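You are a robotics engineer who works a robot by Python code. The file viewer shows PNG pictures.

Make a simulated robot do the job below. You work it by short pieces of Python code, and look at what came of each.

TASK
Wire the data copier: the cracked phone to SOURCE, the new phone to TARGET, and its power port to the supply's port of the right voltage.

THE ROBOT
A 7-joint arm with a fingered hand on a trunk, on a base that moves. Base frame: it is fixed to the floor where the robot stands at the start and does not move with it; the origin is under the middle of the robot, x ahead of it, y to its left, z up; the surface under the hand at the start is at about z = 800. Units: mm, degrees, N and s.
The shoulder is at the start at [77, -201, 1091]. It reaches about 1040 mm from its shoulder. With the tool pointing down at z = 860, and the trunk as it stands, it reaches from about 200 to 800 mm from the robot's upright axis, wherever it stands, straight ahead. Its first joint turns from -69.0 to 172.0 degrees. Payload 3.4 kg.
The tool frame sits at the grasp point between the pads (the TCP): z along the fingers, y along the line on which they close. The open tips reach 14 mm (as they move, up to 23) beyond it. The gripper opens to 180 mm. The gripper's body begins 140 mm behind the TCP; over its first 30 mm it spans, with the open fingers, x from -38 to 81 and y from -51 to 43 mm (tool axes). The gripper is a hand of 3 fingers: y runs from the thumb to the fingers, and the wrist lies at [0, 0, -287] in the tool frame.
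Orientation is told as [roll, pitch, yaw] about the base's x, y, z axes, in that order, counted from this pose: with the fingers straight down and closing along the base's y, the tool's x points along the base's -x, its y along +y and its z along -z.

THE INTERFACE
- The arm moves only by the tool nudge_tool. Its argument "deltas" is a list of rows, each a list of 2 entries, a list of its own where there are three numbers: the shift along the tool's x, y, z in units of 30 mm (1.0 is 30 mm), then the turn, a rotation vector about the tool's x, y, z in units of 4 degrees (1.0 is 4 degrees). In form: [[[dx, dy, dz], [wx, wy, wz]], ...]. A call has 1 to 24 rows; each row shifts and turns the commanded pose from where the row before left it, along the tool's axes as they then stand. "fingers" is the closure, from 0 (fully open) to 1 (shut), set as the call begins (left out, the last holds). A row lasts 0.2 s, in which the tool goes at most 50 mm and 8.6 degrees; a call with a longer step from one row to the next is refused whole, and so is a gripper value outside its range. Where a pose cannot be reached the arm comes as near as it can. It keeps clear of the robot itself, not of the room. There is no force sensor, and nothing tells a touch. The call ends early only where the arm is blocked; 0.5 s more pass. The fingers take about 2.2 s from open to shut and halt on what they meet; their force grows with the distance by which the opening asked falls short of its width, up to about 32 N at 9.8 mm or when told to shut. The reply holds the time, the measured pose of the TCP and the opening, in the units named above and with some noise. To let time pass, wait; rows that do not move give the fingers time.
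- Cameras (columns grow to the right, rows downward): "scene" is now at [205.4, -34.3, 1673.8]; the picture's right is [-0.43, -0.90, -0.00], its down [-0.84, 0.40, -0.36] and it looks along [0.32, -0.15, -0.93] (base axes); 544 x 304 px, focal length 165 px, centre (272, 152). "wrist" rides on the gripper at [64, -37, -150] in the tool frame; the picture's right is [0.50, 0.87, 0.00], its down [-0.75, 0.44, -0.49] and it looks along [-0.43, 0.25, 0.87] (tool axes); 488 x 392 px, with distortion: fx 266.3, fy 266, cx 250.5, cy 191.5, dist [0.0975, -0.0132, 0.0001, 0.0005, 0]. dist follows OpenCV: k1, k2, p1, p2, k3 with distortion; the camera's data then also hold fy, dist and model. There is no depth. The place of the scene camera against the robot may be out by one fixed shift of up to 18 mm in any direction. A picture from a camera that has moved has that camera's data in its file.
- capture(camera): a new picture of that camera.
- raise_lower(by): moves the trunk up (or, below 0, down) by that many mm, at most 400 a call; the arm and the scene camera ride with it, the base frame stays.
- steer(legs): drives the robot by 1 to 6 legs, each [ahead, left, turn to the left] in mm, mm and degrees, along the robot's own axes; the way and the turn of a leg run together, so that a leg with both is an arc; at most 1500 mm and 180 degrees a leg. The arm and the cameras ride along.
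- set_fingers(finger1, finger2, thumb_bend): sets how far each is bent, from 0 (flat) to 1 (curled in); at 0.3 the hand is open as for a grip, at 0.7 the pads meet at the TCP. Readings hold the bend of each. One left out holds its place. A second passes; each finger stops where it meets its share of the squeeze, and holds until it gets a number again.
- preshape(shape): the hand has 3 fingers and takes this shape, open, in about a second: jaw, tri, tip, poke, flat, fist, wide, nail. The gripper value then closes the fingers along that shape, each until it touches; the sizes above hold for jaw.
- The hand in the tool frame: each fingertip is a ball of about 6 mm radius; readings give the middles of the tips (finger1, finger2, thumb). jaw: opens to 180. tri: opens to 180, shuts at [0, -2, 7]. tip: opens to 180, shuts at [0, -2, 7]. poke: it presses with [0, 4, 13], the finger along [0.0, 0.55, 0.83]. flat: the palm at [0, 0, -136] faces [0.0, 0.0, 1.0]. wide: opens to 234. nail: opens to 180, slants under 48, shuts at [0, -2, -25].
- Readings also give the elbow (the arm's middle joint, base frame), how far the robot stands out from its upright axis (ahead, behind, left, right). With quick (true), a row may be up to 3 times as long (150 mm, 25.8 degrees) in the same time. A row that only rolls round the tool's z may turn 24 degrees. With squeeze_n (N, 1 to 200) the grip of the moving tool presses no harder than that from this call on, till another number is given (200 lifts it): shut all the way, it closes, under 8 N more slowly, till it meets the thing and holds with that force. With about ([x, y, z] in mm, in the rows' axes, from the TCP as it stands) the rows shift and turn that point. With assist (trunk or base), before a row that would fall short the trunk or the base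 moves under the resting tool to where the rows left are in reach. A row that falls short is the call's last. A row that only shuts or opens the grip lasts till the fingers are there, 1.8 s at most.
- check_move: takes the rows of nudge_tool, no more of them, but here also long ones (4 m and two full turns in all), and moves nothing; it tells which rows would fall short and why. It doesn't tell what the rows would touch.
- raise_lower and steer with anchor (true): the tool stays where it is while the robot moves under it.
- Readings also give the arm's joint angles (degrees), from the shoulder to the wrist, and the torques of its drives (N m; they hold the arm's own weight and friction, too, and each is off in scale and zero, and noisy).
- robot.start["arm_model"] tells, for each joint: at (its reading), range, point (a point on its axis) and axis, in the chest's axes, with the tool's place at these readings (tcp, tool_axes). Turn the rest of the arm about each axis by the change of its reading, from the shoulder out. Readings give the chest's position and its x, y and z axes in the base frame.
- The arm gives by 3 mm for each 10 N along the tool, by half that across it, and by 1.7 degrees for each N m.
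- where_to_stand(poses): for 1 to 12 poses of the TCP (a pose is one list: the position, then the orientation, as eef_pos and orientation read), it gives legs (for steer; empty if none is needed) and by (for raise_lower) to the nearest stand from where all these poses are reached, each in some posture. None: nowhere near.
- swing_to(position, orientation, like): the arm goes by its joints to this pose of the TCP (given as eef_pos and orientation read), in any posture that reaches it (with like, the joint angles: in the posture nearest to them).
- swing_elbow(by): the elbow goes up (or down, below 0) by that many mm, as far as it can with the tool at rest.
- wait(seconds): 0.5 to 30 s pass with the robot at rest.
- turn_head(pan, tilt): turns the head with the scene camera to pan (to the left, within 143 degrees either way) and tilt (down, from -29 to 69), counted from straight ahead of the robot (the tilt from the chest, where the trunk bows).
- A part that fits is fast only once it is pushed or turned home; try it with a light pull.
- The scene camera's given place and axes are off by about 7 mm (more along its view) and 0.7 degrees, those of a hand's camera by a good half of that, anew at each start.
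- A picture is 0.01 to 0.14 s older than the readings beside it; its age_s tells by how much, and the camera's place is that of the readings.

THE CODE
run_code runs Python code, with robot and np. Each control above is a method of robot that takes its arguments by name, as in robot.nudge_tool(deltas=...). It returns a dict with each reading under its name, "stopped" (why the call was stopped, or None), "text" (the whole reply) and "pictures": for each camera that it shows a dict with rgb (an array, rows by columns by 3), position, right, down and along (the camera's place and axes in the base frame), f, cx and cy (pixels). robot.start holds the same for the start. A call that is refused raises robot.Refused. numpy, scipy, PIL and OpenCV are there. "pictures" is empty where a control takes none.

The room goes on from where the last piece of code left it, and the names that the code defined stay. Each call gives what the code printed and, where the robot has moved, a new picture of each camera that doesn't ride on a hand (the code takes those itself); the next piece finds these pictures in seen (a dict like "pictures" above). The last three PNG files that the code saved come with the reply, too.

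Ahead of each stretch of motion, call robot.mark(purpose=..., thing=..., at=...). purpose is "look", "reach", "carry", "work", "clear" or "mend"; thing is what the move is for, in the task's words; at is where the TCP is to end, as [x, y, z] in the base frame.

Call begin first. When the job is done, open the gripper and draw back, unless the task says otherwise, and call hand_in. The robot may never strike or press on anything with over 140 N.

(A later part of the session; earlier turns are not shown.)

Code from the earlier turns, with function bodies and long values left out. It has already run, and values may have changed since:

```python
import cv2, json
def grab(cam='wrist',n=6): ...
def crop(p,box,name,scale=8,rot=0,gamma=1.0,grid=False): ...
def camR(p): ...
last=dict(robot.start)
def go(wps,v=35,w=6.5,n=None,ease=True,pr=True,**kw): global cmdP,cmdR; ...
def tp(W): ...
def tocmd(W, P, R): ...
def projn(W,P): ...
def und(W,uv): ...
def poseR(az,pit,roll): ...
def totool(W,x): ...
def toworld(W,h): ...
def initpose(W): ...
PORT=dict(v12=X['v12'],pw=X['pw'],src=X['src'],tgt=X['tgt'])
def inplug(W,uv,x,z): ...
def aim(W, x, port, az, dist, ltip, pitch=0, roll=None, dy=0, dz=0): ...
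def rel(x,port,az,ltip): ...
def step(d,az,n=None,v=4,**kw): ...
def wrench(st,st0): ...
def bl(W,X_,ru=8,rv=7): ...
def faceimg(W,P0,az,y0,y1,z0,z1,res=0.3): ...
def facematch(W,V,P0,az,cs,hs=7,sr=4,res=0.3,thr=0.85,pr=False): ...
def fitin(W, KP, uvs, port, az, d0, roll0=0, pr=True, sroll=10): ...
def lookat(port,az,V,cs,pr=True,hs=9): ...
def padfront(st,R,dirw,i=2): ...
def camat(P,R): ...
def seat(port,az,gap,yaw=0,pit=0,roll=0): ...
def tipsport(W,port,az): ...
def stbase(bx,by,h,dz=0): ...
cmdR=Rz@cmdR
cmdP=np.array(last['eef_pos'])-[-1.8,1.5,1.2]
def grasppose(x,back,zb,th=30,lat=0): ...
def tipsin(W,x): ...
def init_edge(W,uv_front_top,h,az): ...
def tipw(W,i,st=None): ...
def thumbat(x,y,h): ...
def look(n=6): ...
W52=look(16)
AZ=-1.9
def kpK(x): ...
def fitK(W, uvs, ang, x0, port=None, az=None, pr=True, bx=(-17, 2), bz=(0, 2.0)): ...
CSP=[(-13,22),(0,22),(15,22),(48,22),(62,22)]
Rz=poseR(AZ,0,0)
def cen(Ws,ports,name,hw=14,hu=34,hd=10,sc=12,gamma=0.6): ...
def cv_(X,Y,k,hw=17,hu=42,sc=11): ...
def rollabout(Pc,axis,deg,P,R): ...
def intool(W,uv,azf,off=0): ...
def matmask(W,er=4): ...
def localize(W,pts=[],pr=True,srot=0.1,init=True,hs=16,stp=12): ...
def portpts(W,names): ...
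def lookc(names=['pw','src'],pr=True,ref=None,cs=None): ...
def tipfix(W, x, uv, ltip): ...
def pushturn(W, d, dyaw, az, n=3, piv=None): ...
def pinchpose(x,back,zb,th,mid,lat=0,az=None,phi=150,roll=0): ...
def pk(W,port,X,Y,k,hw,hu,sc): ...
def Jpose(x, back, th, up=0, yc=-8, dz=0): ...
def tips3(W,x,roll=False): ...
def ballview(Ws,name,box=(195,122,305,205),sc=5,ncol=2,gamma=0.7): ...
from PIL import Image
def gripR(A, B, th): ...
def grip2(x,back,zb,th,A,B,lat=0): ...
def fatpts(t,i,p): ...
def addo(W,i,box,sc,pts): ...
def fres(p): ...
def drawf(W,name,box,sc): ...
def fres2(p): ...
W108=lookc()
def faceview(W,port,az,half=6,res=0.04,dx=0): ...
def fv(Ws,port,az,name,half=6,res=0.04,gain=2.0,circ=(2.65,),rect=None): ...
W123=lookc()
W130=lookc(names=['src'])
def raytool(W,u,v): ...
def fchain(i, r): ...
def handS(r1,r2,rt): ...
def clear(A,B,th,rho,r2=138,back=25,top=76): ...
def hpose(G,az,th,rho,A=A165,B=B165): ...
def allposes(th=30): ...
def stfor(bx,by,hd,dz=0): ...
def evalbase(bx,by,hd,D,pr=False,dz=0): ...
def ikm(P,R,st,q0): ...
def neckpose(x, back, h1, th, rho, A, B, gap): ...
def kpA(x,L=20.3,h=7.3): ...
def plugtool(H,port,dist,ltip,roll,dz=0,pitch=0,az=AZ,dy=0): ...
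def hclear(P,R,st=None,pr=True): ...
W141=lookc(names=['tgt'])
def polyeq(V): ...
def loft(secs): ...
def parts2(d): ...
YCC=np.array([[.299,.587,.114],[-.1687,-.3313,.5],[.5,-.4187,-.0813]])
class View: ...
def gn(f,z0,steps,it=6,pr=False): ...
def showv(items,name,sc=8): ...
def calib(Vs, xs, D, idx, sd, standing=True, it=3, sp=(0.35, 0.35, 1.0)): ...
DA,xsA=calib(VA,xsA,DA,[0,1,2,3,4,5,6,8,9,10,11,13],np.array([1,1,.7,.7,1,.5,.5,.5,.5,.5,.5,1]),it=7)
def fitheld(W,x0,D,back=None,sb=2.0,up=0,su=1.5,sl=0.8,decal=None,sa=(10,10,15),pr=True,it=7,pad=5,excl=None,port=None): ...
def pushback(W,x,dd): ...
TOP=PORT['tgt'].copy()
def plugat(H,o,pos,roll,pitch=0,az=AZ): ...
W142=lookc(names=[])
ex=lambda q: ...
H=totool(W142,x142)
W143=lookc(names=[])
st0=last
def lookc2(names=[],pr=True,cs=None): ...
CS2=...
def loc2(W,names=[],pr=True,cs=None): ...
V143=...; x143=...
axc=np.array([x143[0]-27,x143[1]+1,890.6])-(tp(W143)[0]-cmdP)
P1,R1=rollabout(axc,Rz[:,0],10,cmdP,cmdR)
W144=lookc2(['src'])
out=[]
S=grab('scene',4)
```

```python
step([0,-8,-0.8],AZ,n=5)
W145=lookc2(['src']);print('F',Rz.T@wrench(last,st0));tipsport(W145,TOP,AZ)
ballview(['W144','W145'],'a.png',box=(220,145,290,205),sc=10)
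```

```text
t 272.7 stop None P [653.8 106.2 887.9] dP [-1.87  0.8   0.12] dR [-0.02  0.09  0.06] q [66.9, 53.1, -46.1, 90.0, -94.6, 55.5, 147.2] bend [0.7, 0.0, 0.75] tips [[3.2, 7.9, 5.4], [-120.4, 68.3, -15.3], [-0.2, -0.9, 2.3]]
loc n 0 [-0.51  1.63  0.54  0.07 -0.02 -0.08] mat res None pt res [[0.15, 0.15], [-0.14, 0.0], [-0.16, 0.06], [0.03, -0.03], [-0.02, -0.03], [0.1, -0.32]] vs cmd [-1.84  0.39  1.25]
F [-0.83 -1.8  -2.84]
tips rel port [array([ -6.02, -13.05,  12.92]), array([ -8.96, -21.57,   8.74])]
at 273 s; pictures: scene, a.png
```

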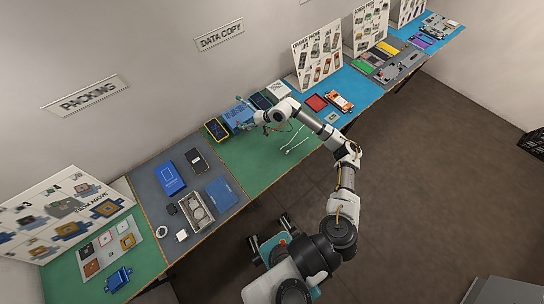

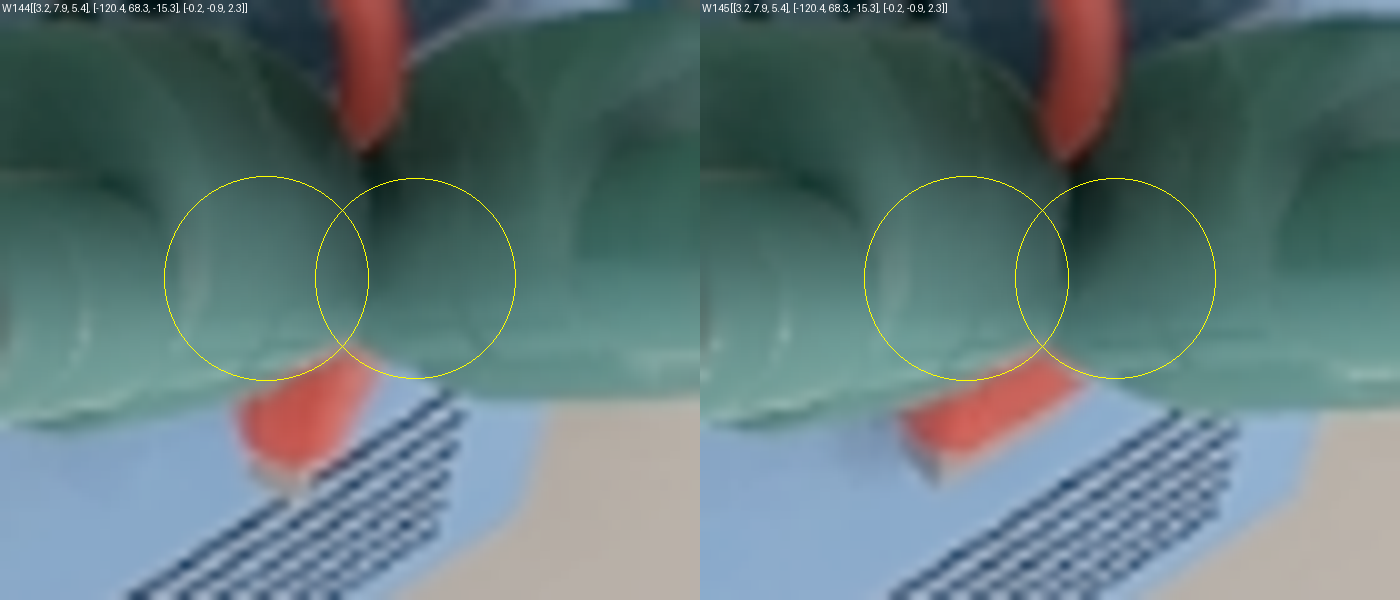

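```python
x0=np.r_[TOP+Rz@[19.8,-15,4.05],AZ,0,180.]
x145,V145=fitheld(W145,x0,DA,back=27.5,sb=1.0,up=6,su=3,sl=1.5,pad=4,excl=ex,sa=(10,1.5,10));print(Rz.T@(x145[:3]-TOP))
robot.mark(purpose='carry',thing='large plug of the red cable to TARGET',at=list(map(float,PORT['tgt']-Rz@[45,0,-8])))
step([0,0,6],AZ,n=3)
W146=lookc2(['src']);print('F',Rz.T@wrench(last,st0));tipsport(W146,TOP,AZ)
ballview(['W145','W146'],'a.png',box=(220,145,290,205),sc=10);showv([(V145,x145,DA)],'b.png',sc=10)
```

```text
pose [684.4  110.14 884.07  -9.04   0.66 179.66] sig [0.2 0.2 1.  1.6 1.2 1.4] pinch [-27.3  -1.5   6.5] rms 1.7
[ 20.17 -16.62   5.87]
t 273.7 stop None P [654.9 106.  892.4] dP [-0.77  0.6  -1.38] dR [-0.06  0.45  0.01] q [67.5, 53.0, -46.1, 89.9, -94.7, 56.2, 147.6] bend [0.7, 0.0, 0.75] tips [[3.2, 7.9, 5.4], [-120.4, 68.3, -15.3], [-0.4, -1.0, 2.8]]
loc n 0 [-0.1  -0.04  0.27  0.03 -0.06 -0.01] mat res None pt res [[0.33, 0.04], [-0.04, 0.03], [-0.14, 0.04], [0.04, -0.05], [-0.02, -0.08]] vs cmd [-1.52 -1.29 -1.43]
F [-0.17  0.35 -0.48]
tips rel port [array([ -5.63, -14.73,  16.21]), array([ -8.17, -23.22,  11.71])]
at 274 s; pictures: scene, a.png, b.png
```

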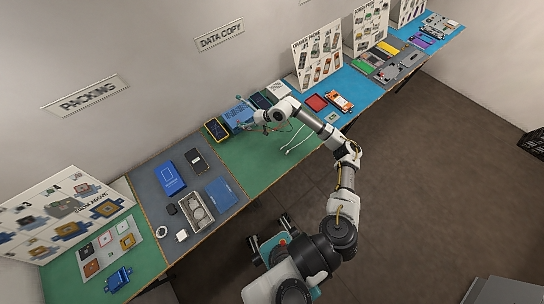

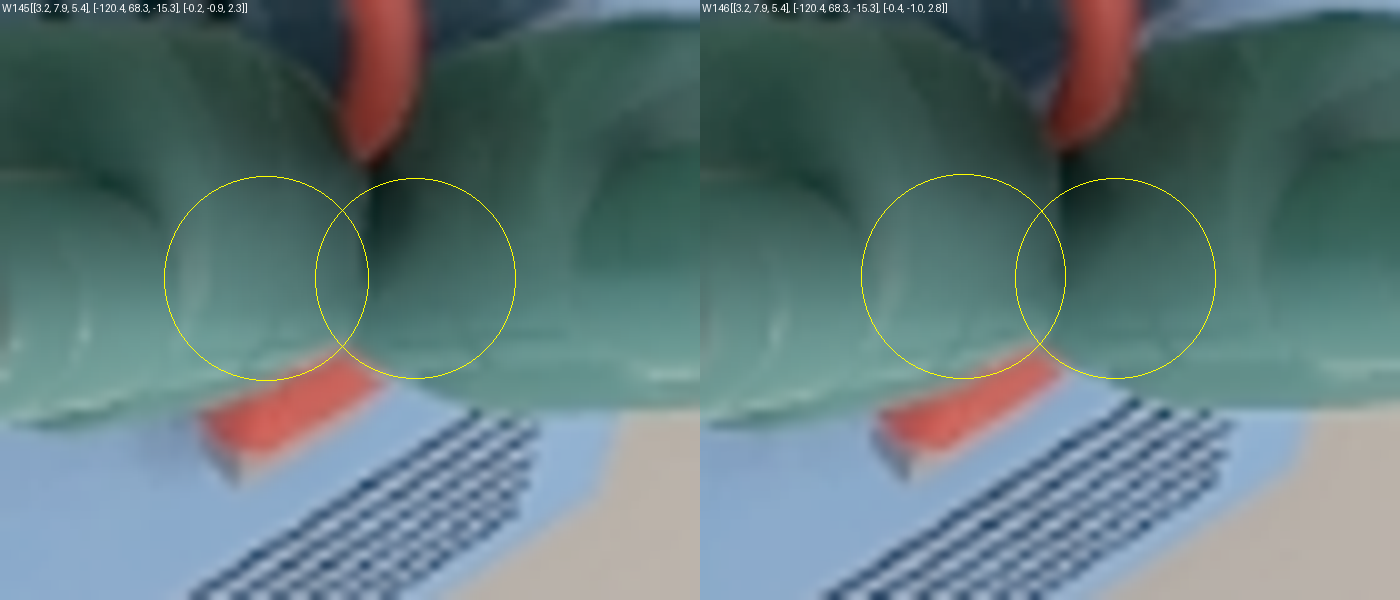

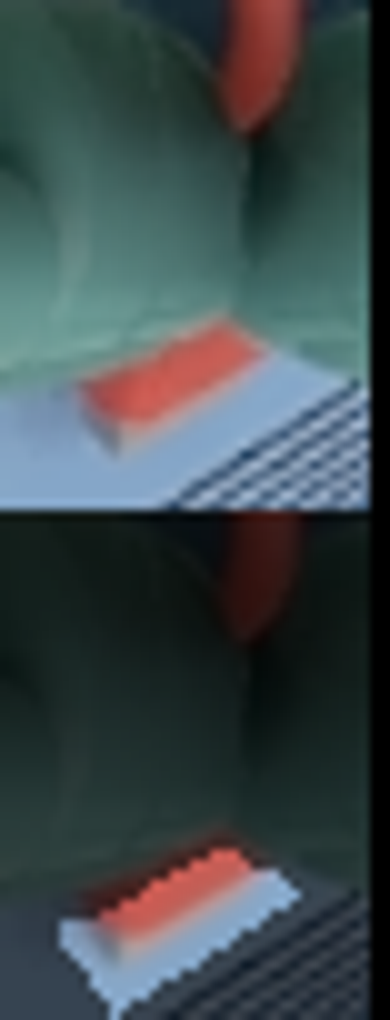

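```python
x0=toworld(W146,totool(W145,x145));x0[:3]+=Rz@[0,-1.2,-0.8]
x146,V146=fitheld(W146,x0,DA,back=28,sb=0.6,up=6.5,su=3,sl=1.5,pad=4,excl=ex,sa=(10,3,10))
H=totool(W146,x146)
w1=tocmd(W146,*plugat(H,TOP,[-20,-9,8],180,az=-5));w2=tocmd(W146,*plugat(H,TOP,[-27,-4,-8],180,az=-3));w3=tocmd(W146,*plugtool(H,PORT['tgt'],14,9.2,180));hclear(*w3)
go([w1,w2,w3],v=14,w=5)
W147=lookc2(['tgt']);st0=last
ballview(['W146','W147'],'a.png',box=(220,145,290,215),sc=10)
Image.fromarray(W147['rgb'].astype(np.uint8)).resize((976,784),Image.LANCZOS).save('b.png')
```

```text
pose [685.48 107.07 885.71 -12.49  -0.09 177.75] sig [0.2 0.1 0.7 1.6 1.5 1.5] pinch [-27.9  -1.1   7.8] rms 11.6
{'mat': (26.8, 28), 'cop': (42.4, 26), 'yel': (74.1, 1), 'teal': (136.2, 20), 'sup': (200.0, 39)}
t 276.0 stop None P [611.9 120.9 846.3] dP [-0.94  0.35 -2.08] dR [ 0.11  0.41 -0.12] q [57.9, 55.1, -43.4, 90.3, -82.5, 54.2, 129.8] bend [0.7, 0.0, 0.75] tips [[3.2, 7.9, 5.4], [-120.4, 68.3, -15.3], [-0.4, -1.0, 2.8]]
loc n 91 [ 0.47  0.27 -0.03  0.07 -0.01  0.  ] mat res 0.21 pt res [[-0.0, -0.69], [-0.01, -0.15], [0.07, 0.03], [0.11, 0.06], [0.14, 0.01], [0.05, 0.09], [-0.09, 0.12], [-0.17, 0.0], [-0.07, -0.04]] vs cmd [-1.48 -1.04  0.6 ]
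at 276 s; pictures: scene, a.png, b.png
```

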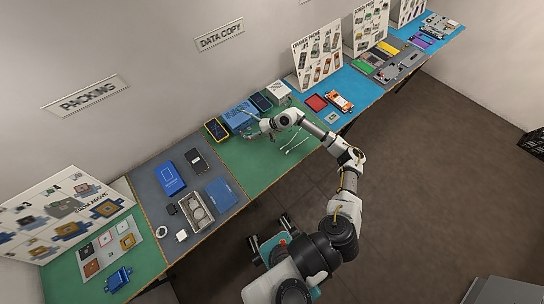

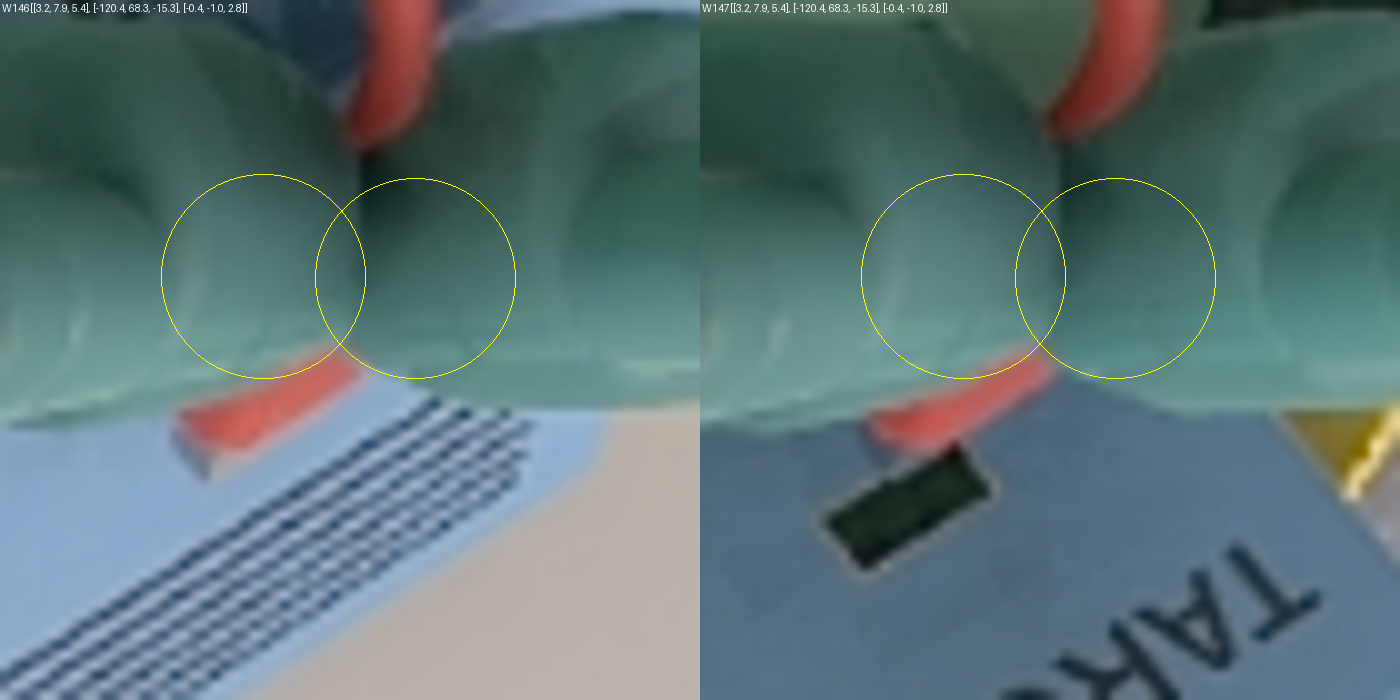

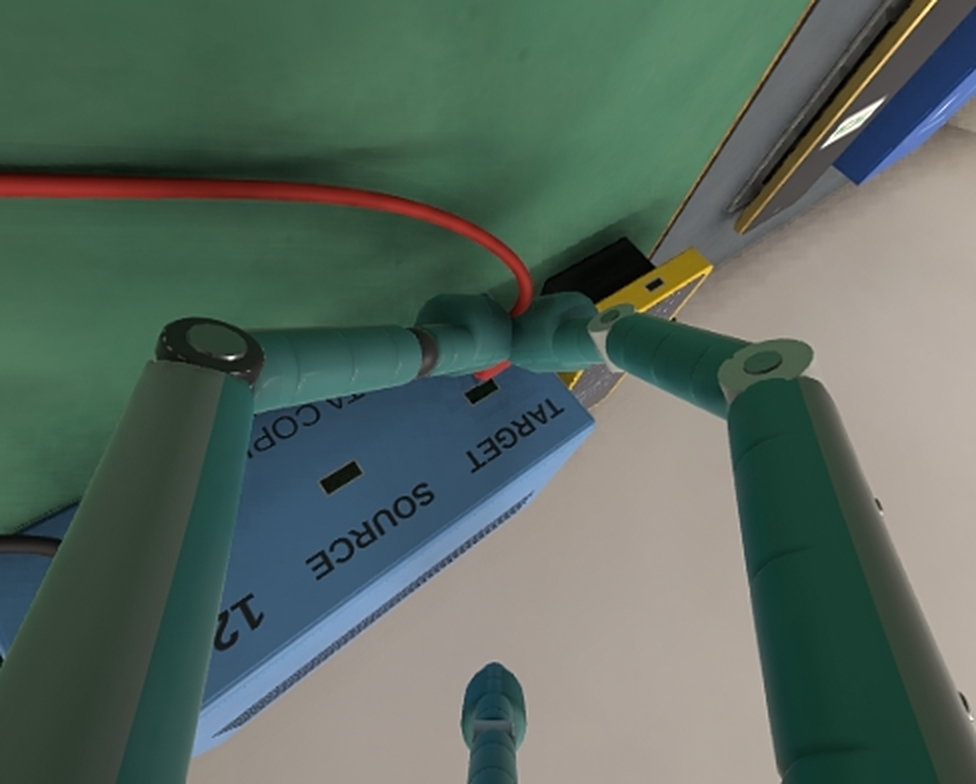

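```python
def fitdecal(Ws,port,az,d0,half=(11,7)):
    o=[]
    for W in Ws:
        Rq=poseR(az,0,0);c=port+np.array([[0,a,b] for a in(-half[0],half[0]) for b in(-half[1],half[1])])@Rq.T;uv=projn(W,c);x0,y0=np.floor(uv.min(0)).astype(int);x1,y1=np.ceil(uv.max(0)).astype(int);ss=4
        gu=x0-.5+(np.arange((x1-x0)*ss)+.5)/ss;gv=y0-.5+(np.arange((y1-y0)*ss)+.5)/ss;U,V=np.meshgrid(gu,gv);D_=und(W,np.c_[U.ravel(),V.ravel()])@camR(W).T
        t=((port-W['position'])@Rq[:,0])/(D_@Rq[:,0]);X=((W['position']+D_*t[:,None]-port)@Rq).reshape(*U.shape,3);Y=W['rgb'][y0:y1,x0:x1]@YCC[0]
        Xs=cv2.resize(X,Y.shape[::-1],interpolation=cv2.INTER_AREA);m=(np.abs(Xs[...,1])<half[0]-1)&(np.abs(Xs[...,2])<half[1]-1)
        def f(p):
            a=np.radians(p[5]);y=X[...,1]-p[0];z=X[...,2]-p[1];y,z=y*np.cos(a)+z*np.sin(a),z*np.cos(a)-y*np.sin(a)
            dd=np.maximum(np.abs(y)-p[2]/2,np.abs(z)-p[3]/2);i1=np.clip(.5-dd/.2,0,1);i2=np.clip(.5-(dd-p[4])/.2,0,1)
            B=np.stack([1-i2,(1-i2)*y,(1-i2)*z,i1,i2-i1],-1).astype(np.float32);A=cv2.resize(cv2.GaussianBlur(B,(0,0),.35*ss),Y.shape[::-1],interpolation=cv2.INTER_AREA)[m].astype(float)
            return np.r_[A@np.linalg.lstsq(A,Y[m],rcond=None)[0]-Y[m],(p[4]-d0[2])*100]/4
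        z,r,sg=gn(f,[0,0,*d0,0],np.array([.1,.1,.1,.1,.1,1]),it=8);print(z.round(2),round(r.std()*4,1));o.append(z)
    return np.array(o)
fitdecal([W142,W141,W108],PORT['tgt'],AZ,(13.4,5.6,.7));fitdecal([W147,W130,W123,W108,W143],PORT['src'],AZ,(13.4,5.6,.7));
fv([W147],PORT['tgt'],AZ,'b.png',half=16,res=0.04,circ=(),rect=(12.4,4.2),gain=1.8)
```

```text
[-0.41  0.18 13.4   5.82  0.57  0.09] 6.0
[-0.1   0.27 13.41  5.68  0.69  0.13] 3.3
[ 0.01  0.27 13.4   5.68  0.69  0.02] 2.1
[-0.03  0.06 13.38  5.85  0.45 -0.02] 3.0
[-0.1  -0.   12.78  5.65  0.48  0.88] 13.0
[ 0.14 -0.13 13.18  5.77  0.66 -0.55] 7.4
[ 0.05  0.   13.46  5.72  0.66  0.09] 3.0
[-0.06 -0.13 13.55  5.95  0.29 -0.  ] 3.5
at 276 s; pictures: b.png
```

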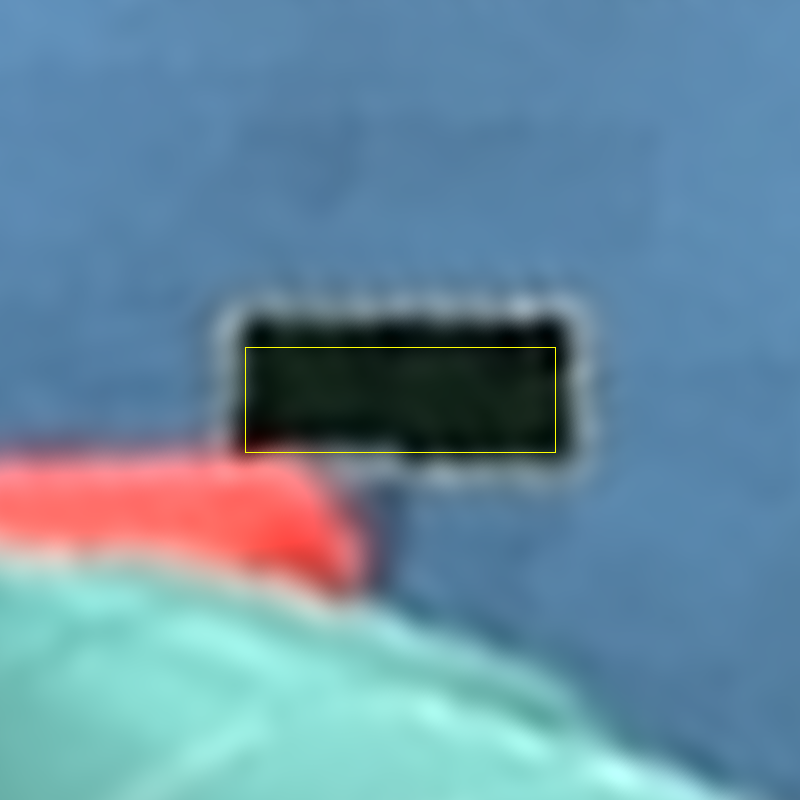

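```python
PORT['tgt'][2]=841.0
loc2(W147,['src'])
DEC=(13.4,5.7,0.65)
x0=toworld(W147,H)
for bk in(28,31):
    x147,V147=fitheld(W147,pushback(W147,x0,bk-28),DA,back=bk,sb=0.4,up=7,su=3,sl=1.5,pad=5,excl=ex,sa=(6,3,10),decal=(PORT['tgt'],AZ,DEC));rel(x147,PORT['tgt'],AZ,9.2)
showv([(V147,x147,DA)],'a.png',sc=12)
print(Rz.T@(W147['position']-PORT['tgt']))
x145b,V145=fitheld(W145,pushback(W145,x145,3),DA,back=31,sb=0.4,up=7,su=3,sl=1.5,pad=4,excl=ex,sa=(10,1.5,10));print(Rz.T@(x145b[:3]-TOP))
```

```text
loc n 92 [ 0.46  0.27 -0.09  0.06  0.01 -0.  ] mat res 0.23 pt res [[0.15, -0.21], [-0.03, -0.13], [0.05, 0.04], [0.09, 0.07], [0.12, 0.02], [0.03, 0.09], [-0.11, 0.13], [-0.19, 0.0], [-0.1, -0.04]] vs cmd [-1.48 -1.03  0.59]
pose [ 641.34  127.78  842.23   -1.36   -3.25 -180.59] sig [0.3 0.2 0.5 2.  1.2 1.8] pinch [-28.   -0.7   6.4] rms 2.9
tip rel port (axial,left,up) [-14.26  -0.33   0.71] yaw 0.5 pitch -3.2 roll -180.6
pose [ 644.17  128.89  841.32   -0.1    -3.36 -180.1 ] sig [0.2 0.2 0.5 2.  1.3 1.6] pinch [-31.   -0.8   7.3] rms 2.9
tip rel port (axial,left,up) [-11.48   1.08  -0.22] yaw 1.8 pitch -3.4 roll -180.1
[-190.82  -77.64   59.95]
pose [688.28 110.77 882.87  -8.93   1.2  179.84] sig [0.2 0.1 0.5 1.7 1.1 1.6] pinch [-31.   -1.9   8.4] rms 3.4
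[ 24.03 -15.86   4.67]
at 276 s; pictures: a.png
```

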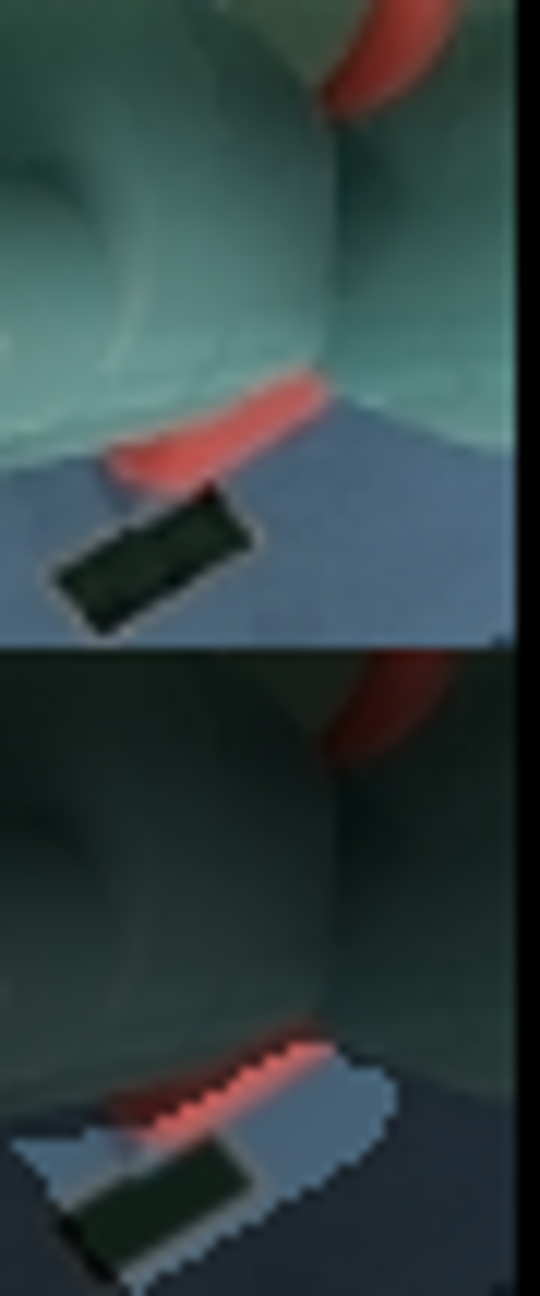

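```python
import inspect
print(DA,DEC)
Image.fromarray(np.clip(W147['rgb'],0,255).astype(np.uint8)).resize((976,784),Image.BICUBIC).save('a.png')
x,V=fitheld(W147,x147,DA,back=30.5,sb=0.7,up=7,su=3,sl=1.5,excl=ex,decal=(PORT['tgt'],AZ,DEC))
rel(x,PORT['tgt'],AZ,9.2)
showv([(V,x,DA)],'b.png',sc=8)
```

```text
[22.62 15.92  8.1   2.47  9.21 12.44  4.21  0.4   1.57  1.14  0.89  3.2   2.6   9.5 ] (13.4, 5.7, 0.65)
pose [ 643.64  128.66  841.5    -0.12   -3.57 -180.23] sig [0.2 0.2 0.8 2.  1.4 1.6] pinch [-30.5  -0.7   6.9] rms 3.1
tip rel port (axial,left,up) [-12.     0.82  -0.07] yaw 1.8 pitch -3.6 roll -180.2
at 276 s; pictures: a.png, b.png
```

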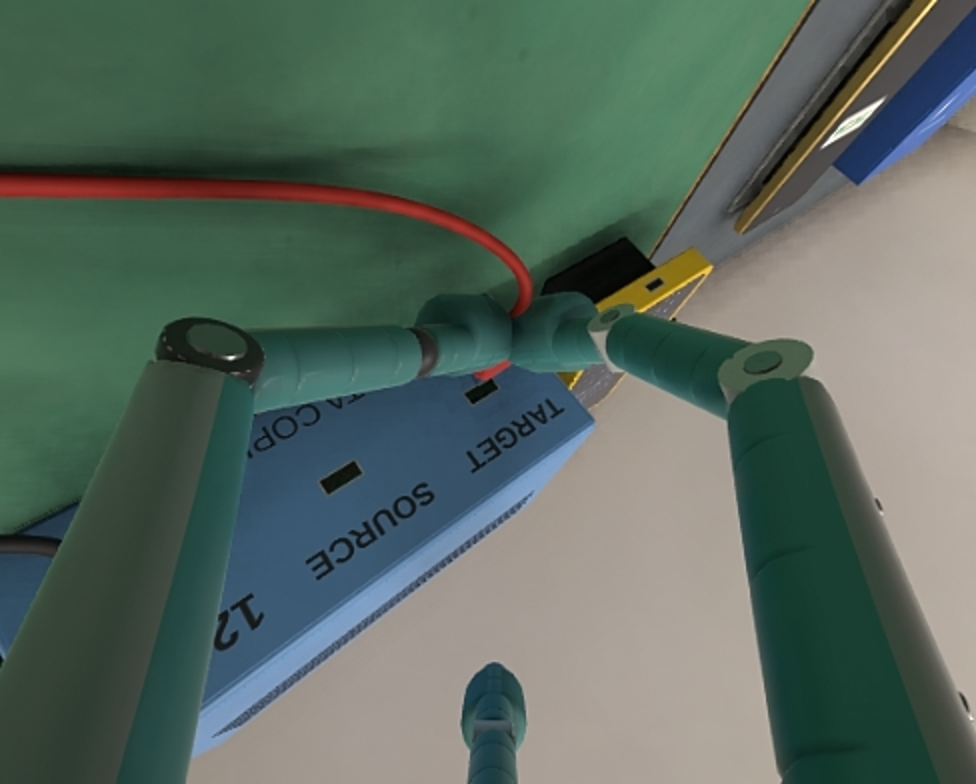

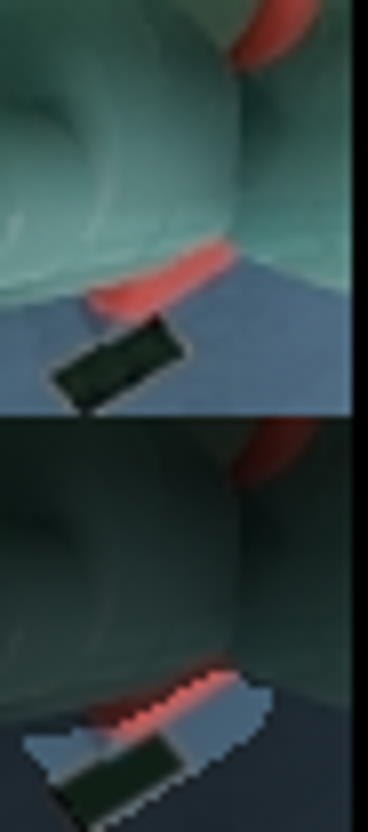

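```python
x147=x
robot.mark(purpose='carry',thing='red cable USB-A plug to TARGET',at=[620,120,848])
P,R=aim(W147,x147,PORT['tgt'],AZ,4.5,9.2,pitch=-0.5,roll=-180)
print(P-cmdP)
go([(P,R)],v=4,w=1.5)
W148=lookc2(['src'])
x0=toworld(W148,totool(W147,x147))
x148,V=fitheld(W148,x0,DA,back=30.5,sb=0.7,up=7,su=3,sl=1.5,excl=ex,decal=(PORT['tgt'],AZ,DEC))
rel(x0,PORT['tgt'],AZ,9.2);rel(x148,PORT['tgt'],AZ,9.2)
showv([(V,x148,DA)],'b.png',sc=10)
print(wrench(last,st0))
```

```text
[ 6.83  0.21 -2.2 ]
t 277.2 stop None P [618.5 122.2 844.8] dP [-1.17  1.43 -1.38] dR [0.01 0.31 0.24] q [55.9, 55.4, -42.9, 91.7, -84.1, 49.9, 129.7] bend [0.7, 0.0, 0.75] tips [[3.2, 7.9, 5.4], [-120.4, 68.3, -15.3], [-0.4, -1.0, 2.8]]
loc n 69 [ 1.1   0.58 -1.28 -0.02  0.19  0.1 ] mat res 0.23 pt res [[0.16, -0.32], [-0.33, -0.03], [-0.02, 0.0], [0.08, 0.02], [0.15, -0.02], [0.12, 0.06], [-0.02, 0.08], [-0.07, -0.0]] vs cmd [-1.67 -0.32 -0.01]
pose [650.92 128.41 840.05  -3.33  -1.02 179.16] sig [0.2 0.1 0.8 1.6 1.1 1.2] pinch [-30.5  -1.2   7.3] rms 3.4
tip rel port (axial,left,up) [-4.81  0.95 -0.88] yaw 0.4 pitch -0.8 roll 179.7
tip rel port (axial,left,up) [-4.7   0.31 -1.11] yaw -1.4 pitch -1.0 roll 179.2
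[-0.97 -1.09  0.89]
at 277 s; pictures: scene, b.png
```

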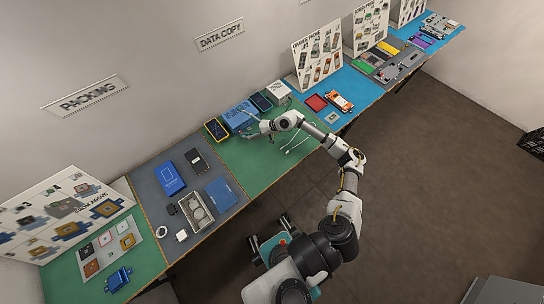

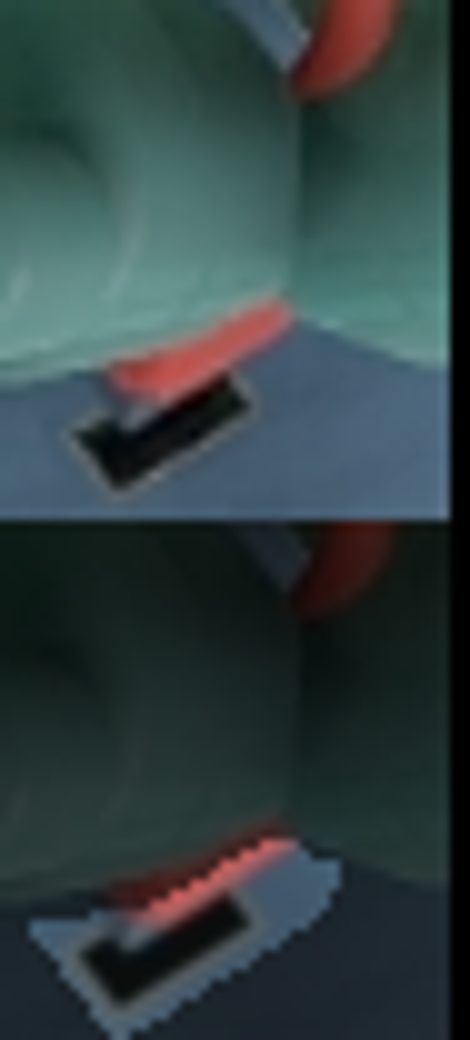

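```python
step([3.0,-0.3,1.1],AZ,n=2)
W149=lookc2(['src'])
x0=toworld(W149,totool(W148,x148))
x149,V=fitheld(W149,x0,DA,back=30.5,sb=0.7,up=7,su=3,sl=1.5,excl=ex,decal=(PORT['tgt'],AZ,DEC))
rel(x0,PORT['tgt'],AZ,9.2);rel(x149,PORT['tgt'],AZ,9.2)
showv([(V,x149,DA)],'b.png',sc=10)
fv([W148,W149],PORT['tgt'],AZ,'a.png',half=12,res=0.05,gain=1.6,circ=(),rect=(12.4,4.2))
print(wrench(last,st0))
```

```text
t 277.9 stop None P [620.8 121.7 845.1] dP [-1.86  1.33 -2.18] dR [0.01 0.31 0.24] q [56.3, 54.9, -43.0, 91.0, -84.0, 50.1, 129.4] bend [0.7, 0.0, 0.75] tips [[3.2, 7.9, 5.4], [-120.4, 68.3, -15.3], [-0.4, -1.0, 2.8]]
loc n 61 [ 0.88  0.66 -0.52  0.05  0.04  0.04] mat res 0.29 pt res [[0.09, -0.29], [-0.03, 0.02], [0.04, 0.03], [0.09, -0.02], [0.04, 0.06], [-0.14, 0.06], [-0.18, -0.04]] vs cmd [-1.78 -0.44 -0.42]
pose [653.83 127.61 840.92  -2.79  -0.28 179.8 ] sig [0.2 0.1 0.8 1.9 1.1 1.1] pinch [-30.5  -0.6   7.2] rms 2.8
tip rel port (axial,left,up) [-1.76 -0.14 -0.18] yaw -1.5 pitch -0.7 roll 179.2
tip rel port (axial,left,up) [-1.76 -0.31 -0.13] yaw -0.9 pitch -0.3 roll 179.8
[-1.54 -0.77  1.03]
at 278 s; pictures: scene, b.png, a.png
```

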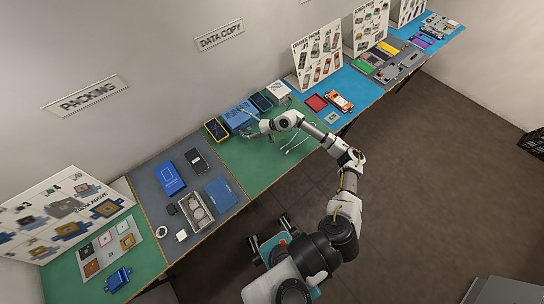

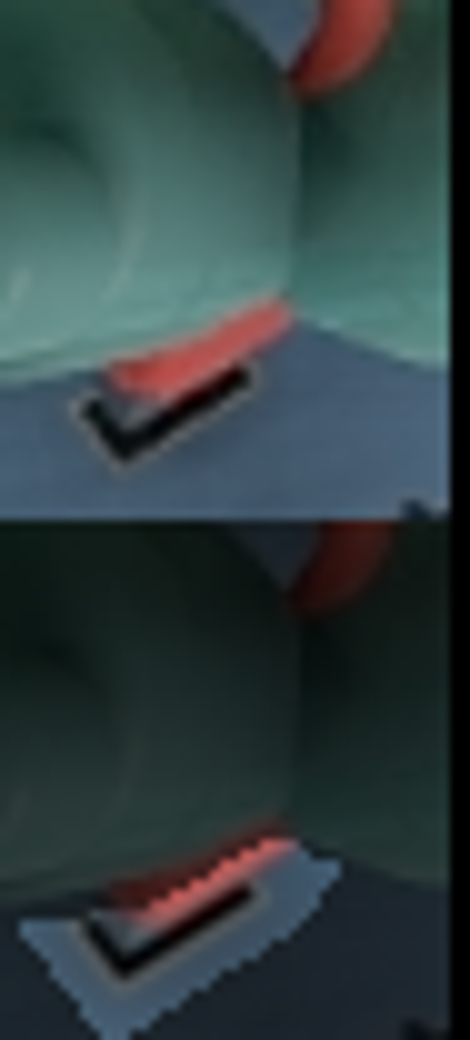

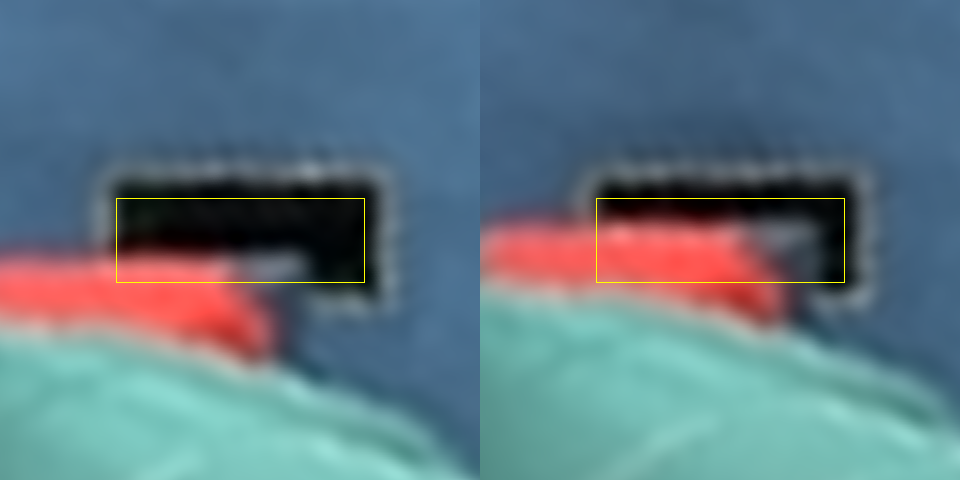

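```python
st0=last
robot.mark(purpose='work',thing='red cable USB-A plug into TARGET',at=[636,120,847])
step([4.5,0.15,0.0],AZ,n=3)
W150=lookc2(['src'])
x0=toworld(W150,totool(W149,x149))
x150,V=fitheld(W150,x0,DA,back=30,sb=1.5,up=7,su=3,sl=1.5,excl=ex,decal=(PORT['tgt'],AZ,DEC))
rel(x0,PORT['tgt'],AZ,9.2);rel(x150,PORT['tgt'],AZ,9.2)
fv([W149,W150],PORT['tgt'],AZ,'a.png',half=12,res=0.05,gain=1.6,circ=(),rect=(12.4,4.2))
print(wrench(last,st0));tipsport(W149,PORT['tgt'],AZ);tipsport(W150,PORT['tgt'],AZ)
```

```text
t 278.8 stop None P [623.5 121.1 846.1] dP [-3.67  0.73 -1.18] dR [-0.07  0.52  0.2 ] q [56.8, 54.5, -43.1, 90.4, -84.1, 50.5, 129.3] bend [0.7, 0.0, 0.75] tips [[3.2, 7.9, 5.4], [-120.4, 68.3, -15.3], [-0.4, -1.0, 2.8]]
loc n 46 [ 0.03 -0.05  0.39  0.06 -0.05 -0.03] mat res 0.22 pt res [[0.14, -0.23], [0.06, -0.01], [0.06, 0.04], [0.05, 0.01], [-0.24, 0.06], [-0.19, 0.14], [-0.23, 0.06]] vs cmd [-3.66 -0.95  0.2 ]
pose [655.63 126.84 841.78  -2.08  -0.06 180.07] sig [0.2 0.1 1.2 1.3 1.1 0.8] pinch [-29.7  -0.1   6.8] rms 2.3
tip rel port (axial,left,up) [ 0.9  -0.83  0.46] yaw -1.0 pitch -0.3 roll 179.8
tip rel port (axial,left,up) [ 0.07 -0.91  0.77] yaw -0.2 pitch -0.1 roll 180.1
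[ 3.32  0.49 -0.51]
tips rel port [array([-41.01,   0.45,   8.48]), array([-41.9 ,  -8.14,   3.54])]
tips rel port [array([-38.34,   0.01,   9.1 ]), array([-39.26,  -8.57,   4.16])]
at 279 s; pictures: scene, a.png
```

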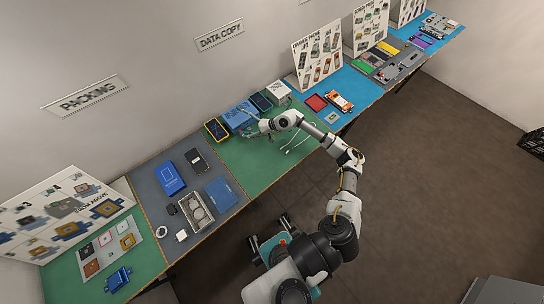

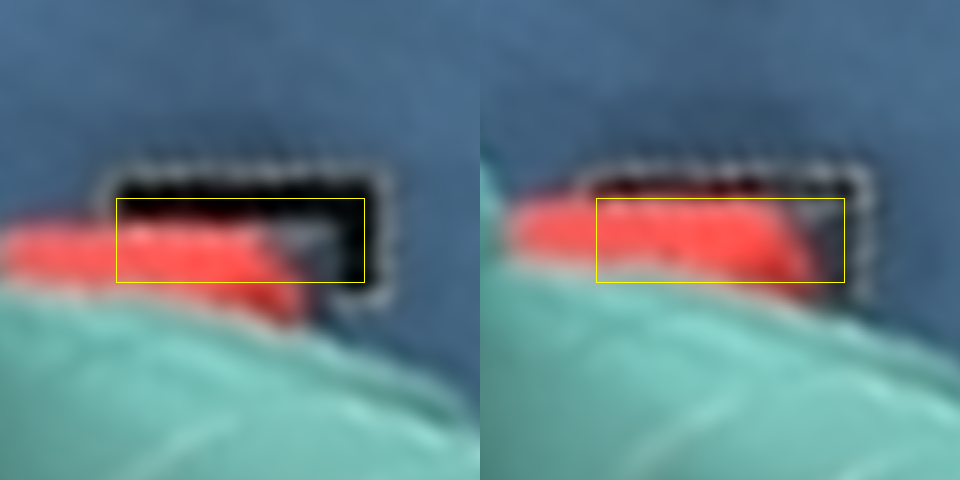

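```python
step([1.0,0.9,-0.7],AZ,n=1)
step([3.5,0.3,-0.3],AZ,n=3)
W151=lookc2(['src'])
x0=toworld(W151,totool(W150,x150))
x151,V=fitheld(W151,x0,DA,back=29.5,sb=1.5,up=7,su=3,sl=1.5,excl=ex,decal=(PORT['tgt'],AZ,DEC))
rel(x0,PORT['tgt'],AZ,9.2);rel(x151,PORT['tgt'],AZ,9.2)
fv([W150,W151],PORT['tgt'],AZ,'a.png',half=12,res=0.05,gain=1.6,circ=(),rect=(12.4,4.2))
print(wrench(last,st0));tipsport(W151,PORT['tgt'],AZ)
```

```text
t 279.3 stop None P [625.4 122.3 845.1] dP [-2.79  1.06 -1.48] dR [0.   0.45 0.32] q [56.9, 54.3, -43.2, 90.1, -84.2, 50.6, 129.3] bend [0.7, 0.0, 0.75] tips [[2.2, 6.9, 5.2], [-120.4, 68.3, -15.3], [-0.4, -1.0, 2.8]]
t 280.4 stop None P [625.7 121.5 844.7] dP [-6.    0.08 -1.58] dR [-0.21  0.51  0.28] q [57.0, 53.9, -43.3, 89.6, -84.2, 50.7, 128.9] bend [0.7, 0.0, 0.75] tips [[2.2, 6.9, 5.2], [-120.4, 68.3, -15.3], [0.0, -2.5, 3.9]]
loc n 39 [ 0.21  0.05  0.26  0.08 -0.05  0.  ] mat res 0.3 pt res [[0.16, -0.26], [0.03, -0.01], [0.05, 0.03], [0.03, -0.0], [-0.05, 0.11], [-0.22, 0.13], [-0.29, 0.02]] vs cmd [-5.55 -1.23 -0.93]
pose [ 656.9   127.23  841.25    0.03   -0.49 -178.39] sig [0.1 0.1 1.1 1.3 0.7 1. ] pinch [-28.3  -0.1   3.8] rms 3.1
tip rel port (axial,left,up) [ 2.67  0.   -1.43] yaw -0.1 pitch -0.1 roll -180.0
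tip rel port (axial,left,up) [ 1.32 -0.13  0.17] yaw 1.9 pitch -0.5 roll -178.4
[ 8.16  0.01 -0.69]
tips rel port [array([-35.32,  -0.39,   6.46]), array([-36.67,  -7.67,   0.12])]
at 280 s; pictures: scene, a.png
```

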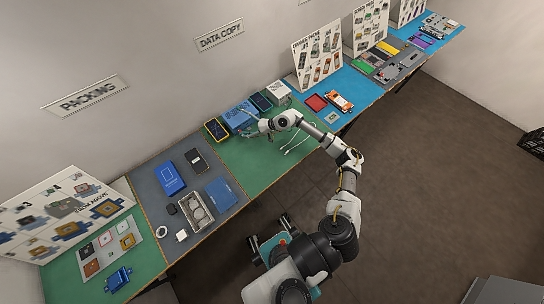

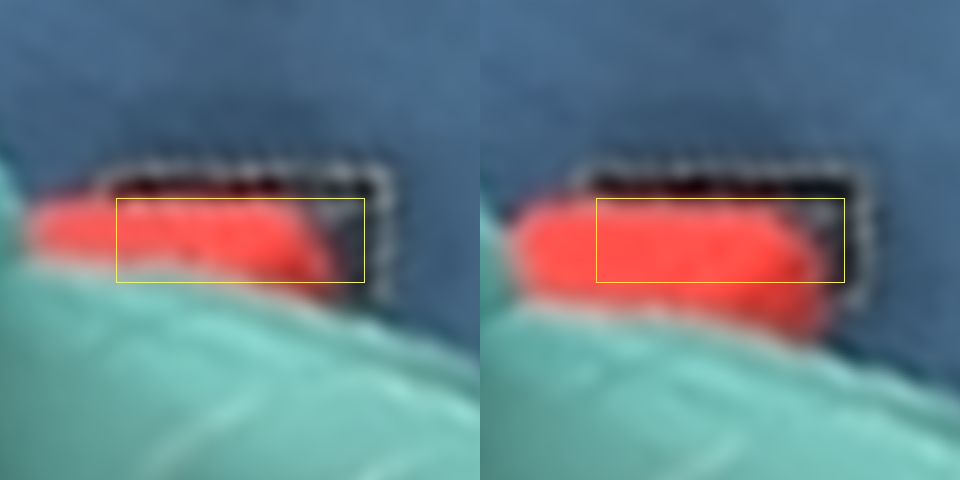

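```python
step([5,0.3,0.0],AZ,n=4)
W152=lookc2(['src'])
x0=toworld(W152,totool(W151,x151))
x152,V=fitheld(W152,x0,DA,back=28,sb=1.5,up=4,su=3,sl=1.5,excl=ex,decal=(PORT['tgt'],AZ,DEC))
rel(x0,PORT['tgt'],AZ,9.2);rel(x152,PORT['tgt'],AZ,9.2)
fv([W151,W152],PORT['tgt'],AZ,'a.png',half=12,res=0.05,gain=1.6,circ=(),rect=(12.4,4.2))
print(wrench(last,st0));tipsport(W152,PORT['tgt'],AZ)
ballview(['W150','W151','W152'],'b.png',ncol=3)
```

```text
t 281.8 stop None P [630.7 122.2 845.2] dP [-6.01  0.65 -1.08] dR [-0.16  0.72  0.56] q [57.7, 53.2, -43.5, 88.6, -84.3, 51.2, 128.7] bend [0.7, 0.0, 0.76] tips [[2.7, 6.7, 6.1], [-120.4, 68.3, -15.3], [0.0, -2.5, 3.9]]
loc n 43 [ 0.96  0.46 -0.09  0.12  0.05 -0.06] mat res 0.22 pt res [[0.13, -0.3], [-0.0, 0.03], [0.07, 0.06], [0.11, -0.01], [-0.15, 0.02], [-0.07, 0.1], [-0.11, -0.01]] vs cmd [-5.69 -1.36 -0.43]
pose [ 661.35  127.42  841.      0.95   -2.59 -177.98] sig [0.2 0.2 1.1 1.7 1.4 1.4] pinch [-27.9  -0.4   2.9] rms 2.0
tip rel port (axial,left,up) [6.13 0.2  0.6 ] yaw 2.2 pitch -0.6 roll -178.4
tip rel port (axial,left,up) [ 5.74  0.35 -0.42] yaw 2.8 pitch -2.6 roll -178.0
[9.94 0.01 0.14]
tips rel port [array([-30.41,   0.49,   6.18]), array([-31.82,  -7.5 ,   0.62])]
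at 282 s; pictures: scene, a.png, b.png
```

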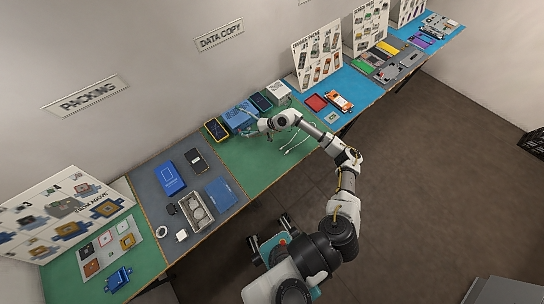

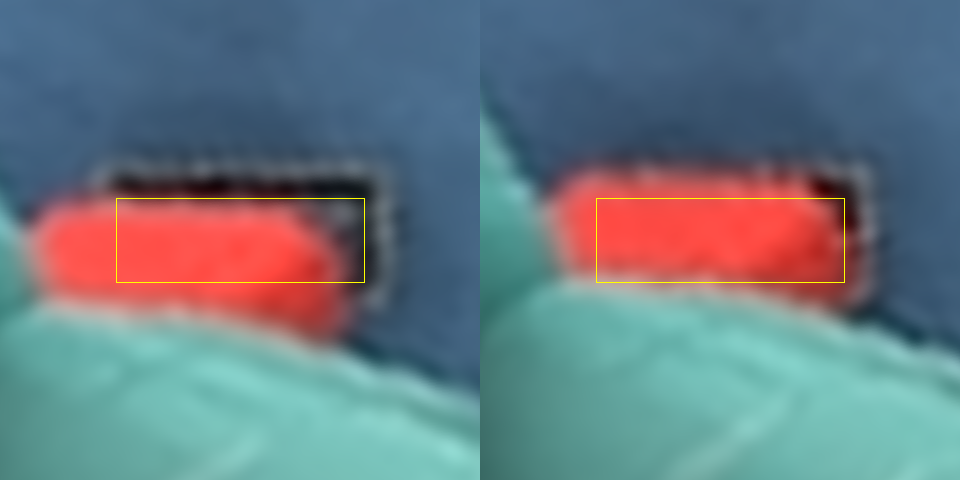

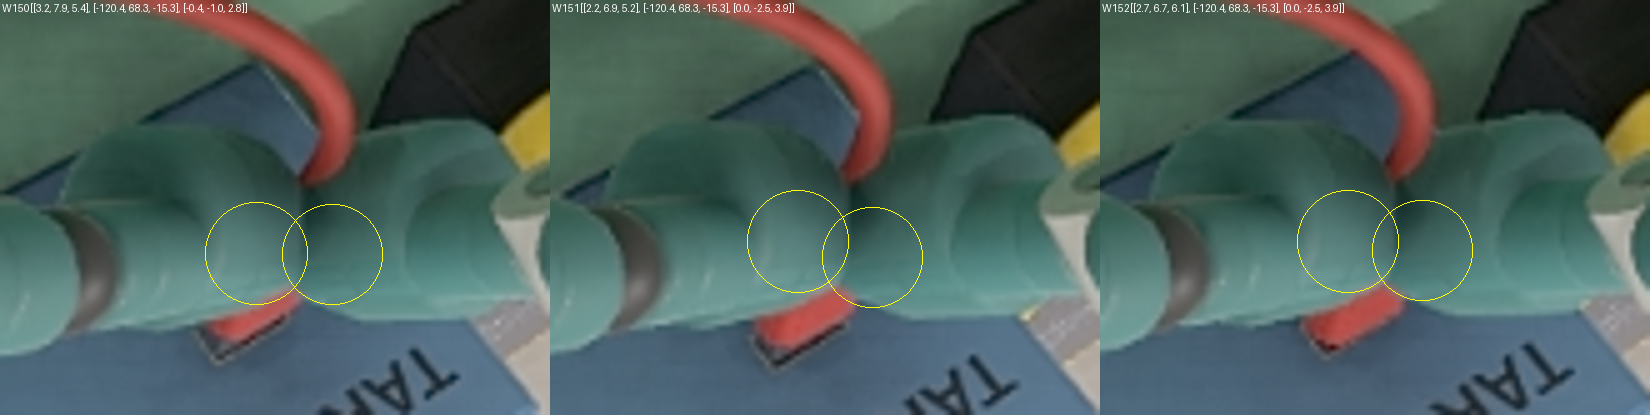

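```python
step([6,0.6,0.0],AZ,n=4)
W153=lookc2(['src'])
x0=toworld(W153,totool(W152,x152))
x153,V=fitheld(W153,x0,DA,back=27.7,sb=1.5,up=3,su=3,sl=1.5,excl=ex,decal=(PORT['tgt'],AZ,DEC))
rel(x0,PORT['tgt'],AZ,9.2);rel(x153,PORT['tgt'],AZ,9.2)
fv([W152,W153],PORT['tgt'],AZ,'a.png',half=12,res=0.05,gain=1.6,circ=(),rect=(15.9,8.1))
print(wrench(last,st0));tipsport(W153,PORT['tgt'],AZ)
```

```text
t 283.1 stop None P [632.1 121.4 844.9] dP [-10.63  -0.55  -1.38] dR [-0.18  1.    0.42] q [58.2, 52.6, -43.7, 87.8, -84.4, 51.8, 128.6] bend [0.71, 0.0, 0.68] tips [[2.5, 4.0, 5.1], [-120.4, 68.3, -15.3], [0.3, -3.7, 4.2]]
loc n 40 [ 0.19  0.09  0.02  0.01  0.05 -0.12] mat res 0.29 pt res [[0.16, -0.32], [-0.02, 0.04], [0.06, 0.08], [0.1, -0.01], [-0.12, 0.01], [-0.03, 0.08], [-0.06, -0.03]] vs cmd [-9.51 -1.26 -0.15]
pose [ 662.66  127.82  840.85    4.47    0.24 -176.9 ] sig [0.2 0.2 1.4 2.2 2.  1.4] pinch [-27.8   0.6   2.9] rms 1.6
tip rel port (axial,left,up) [ 7.91  0.95 -0.26] yaw 2.9 pitch -2.8 roll -178.0
tip rel port (axial,left,up) [ 7.    1.36 -0.11] yaw 6.4 pitch 0.2 roll -176.9
[21.79  1.82 -2.5 ]
tips rel port [array([-29.31,  -1.12,   4.92]), array([-30.  ,  -7.24,  -0.29])]
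at 283 s; pictures: scene, a.png
```

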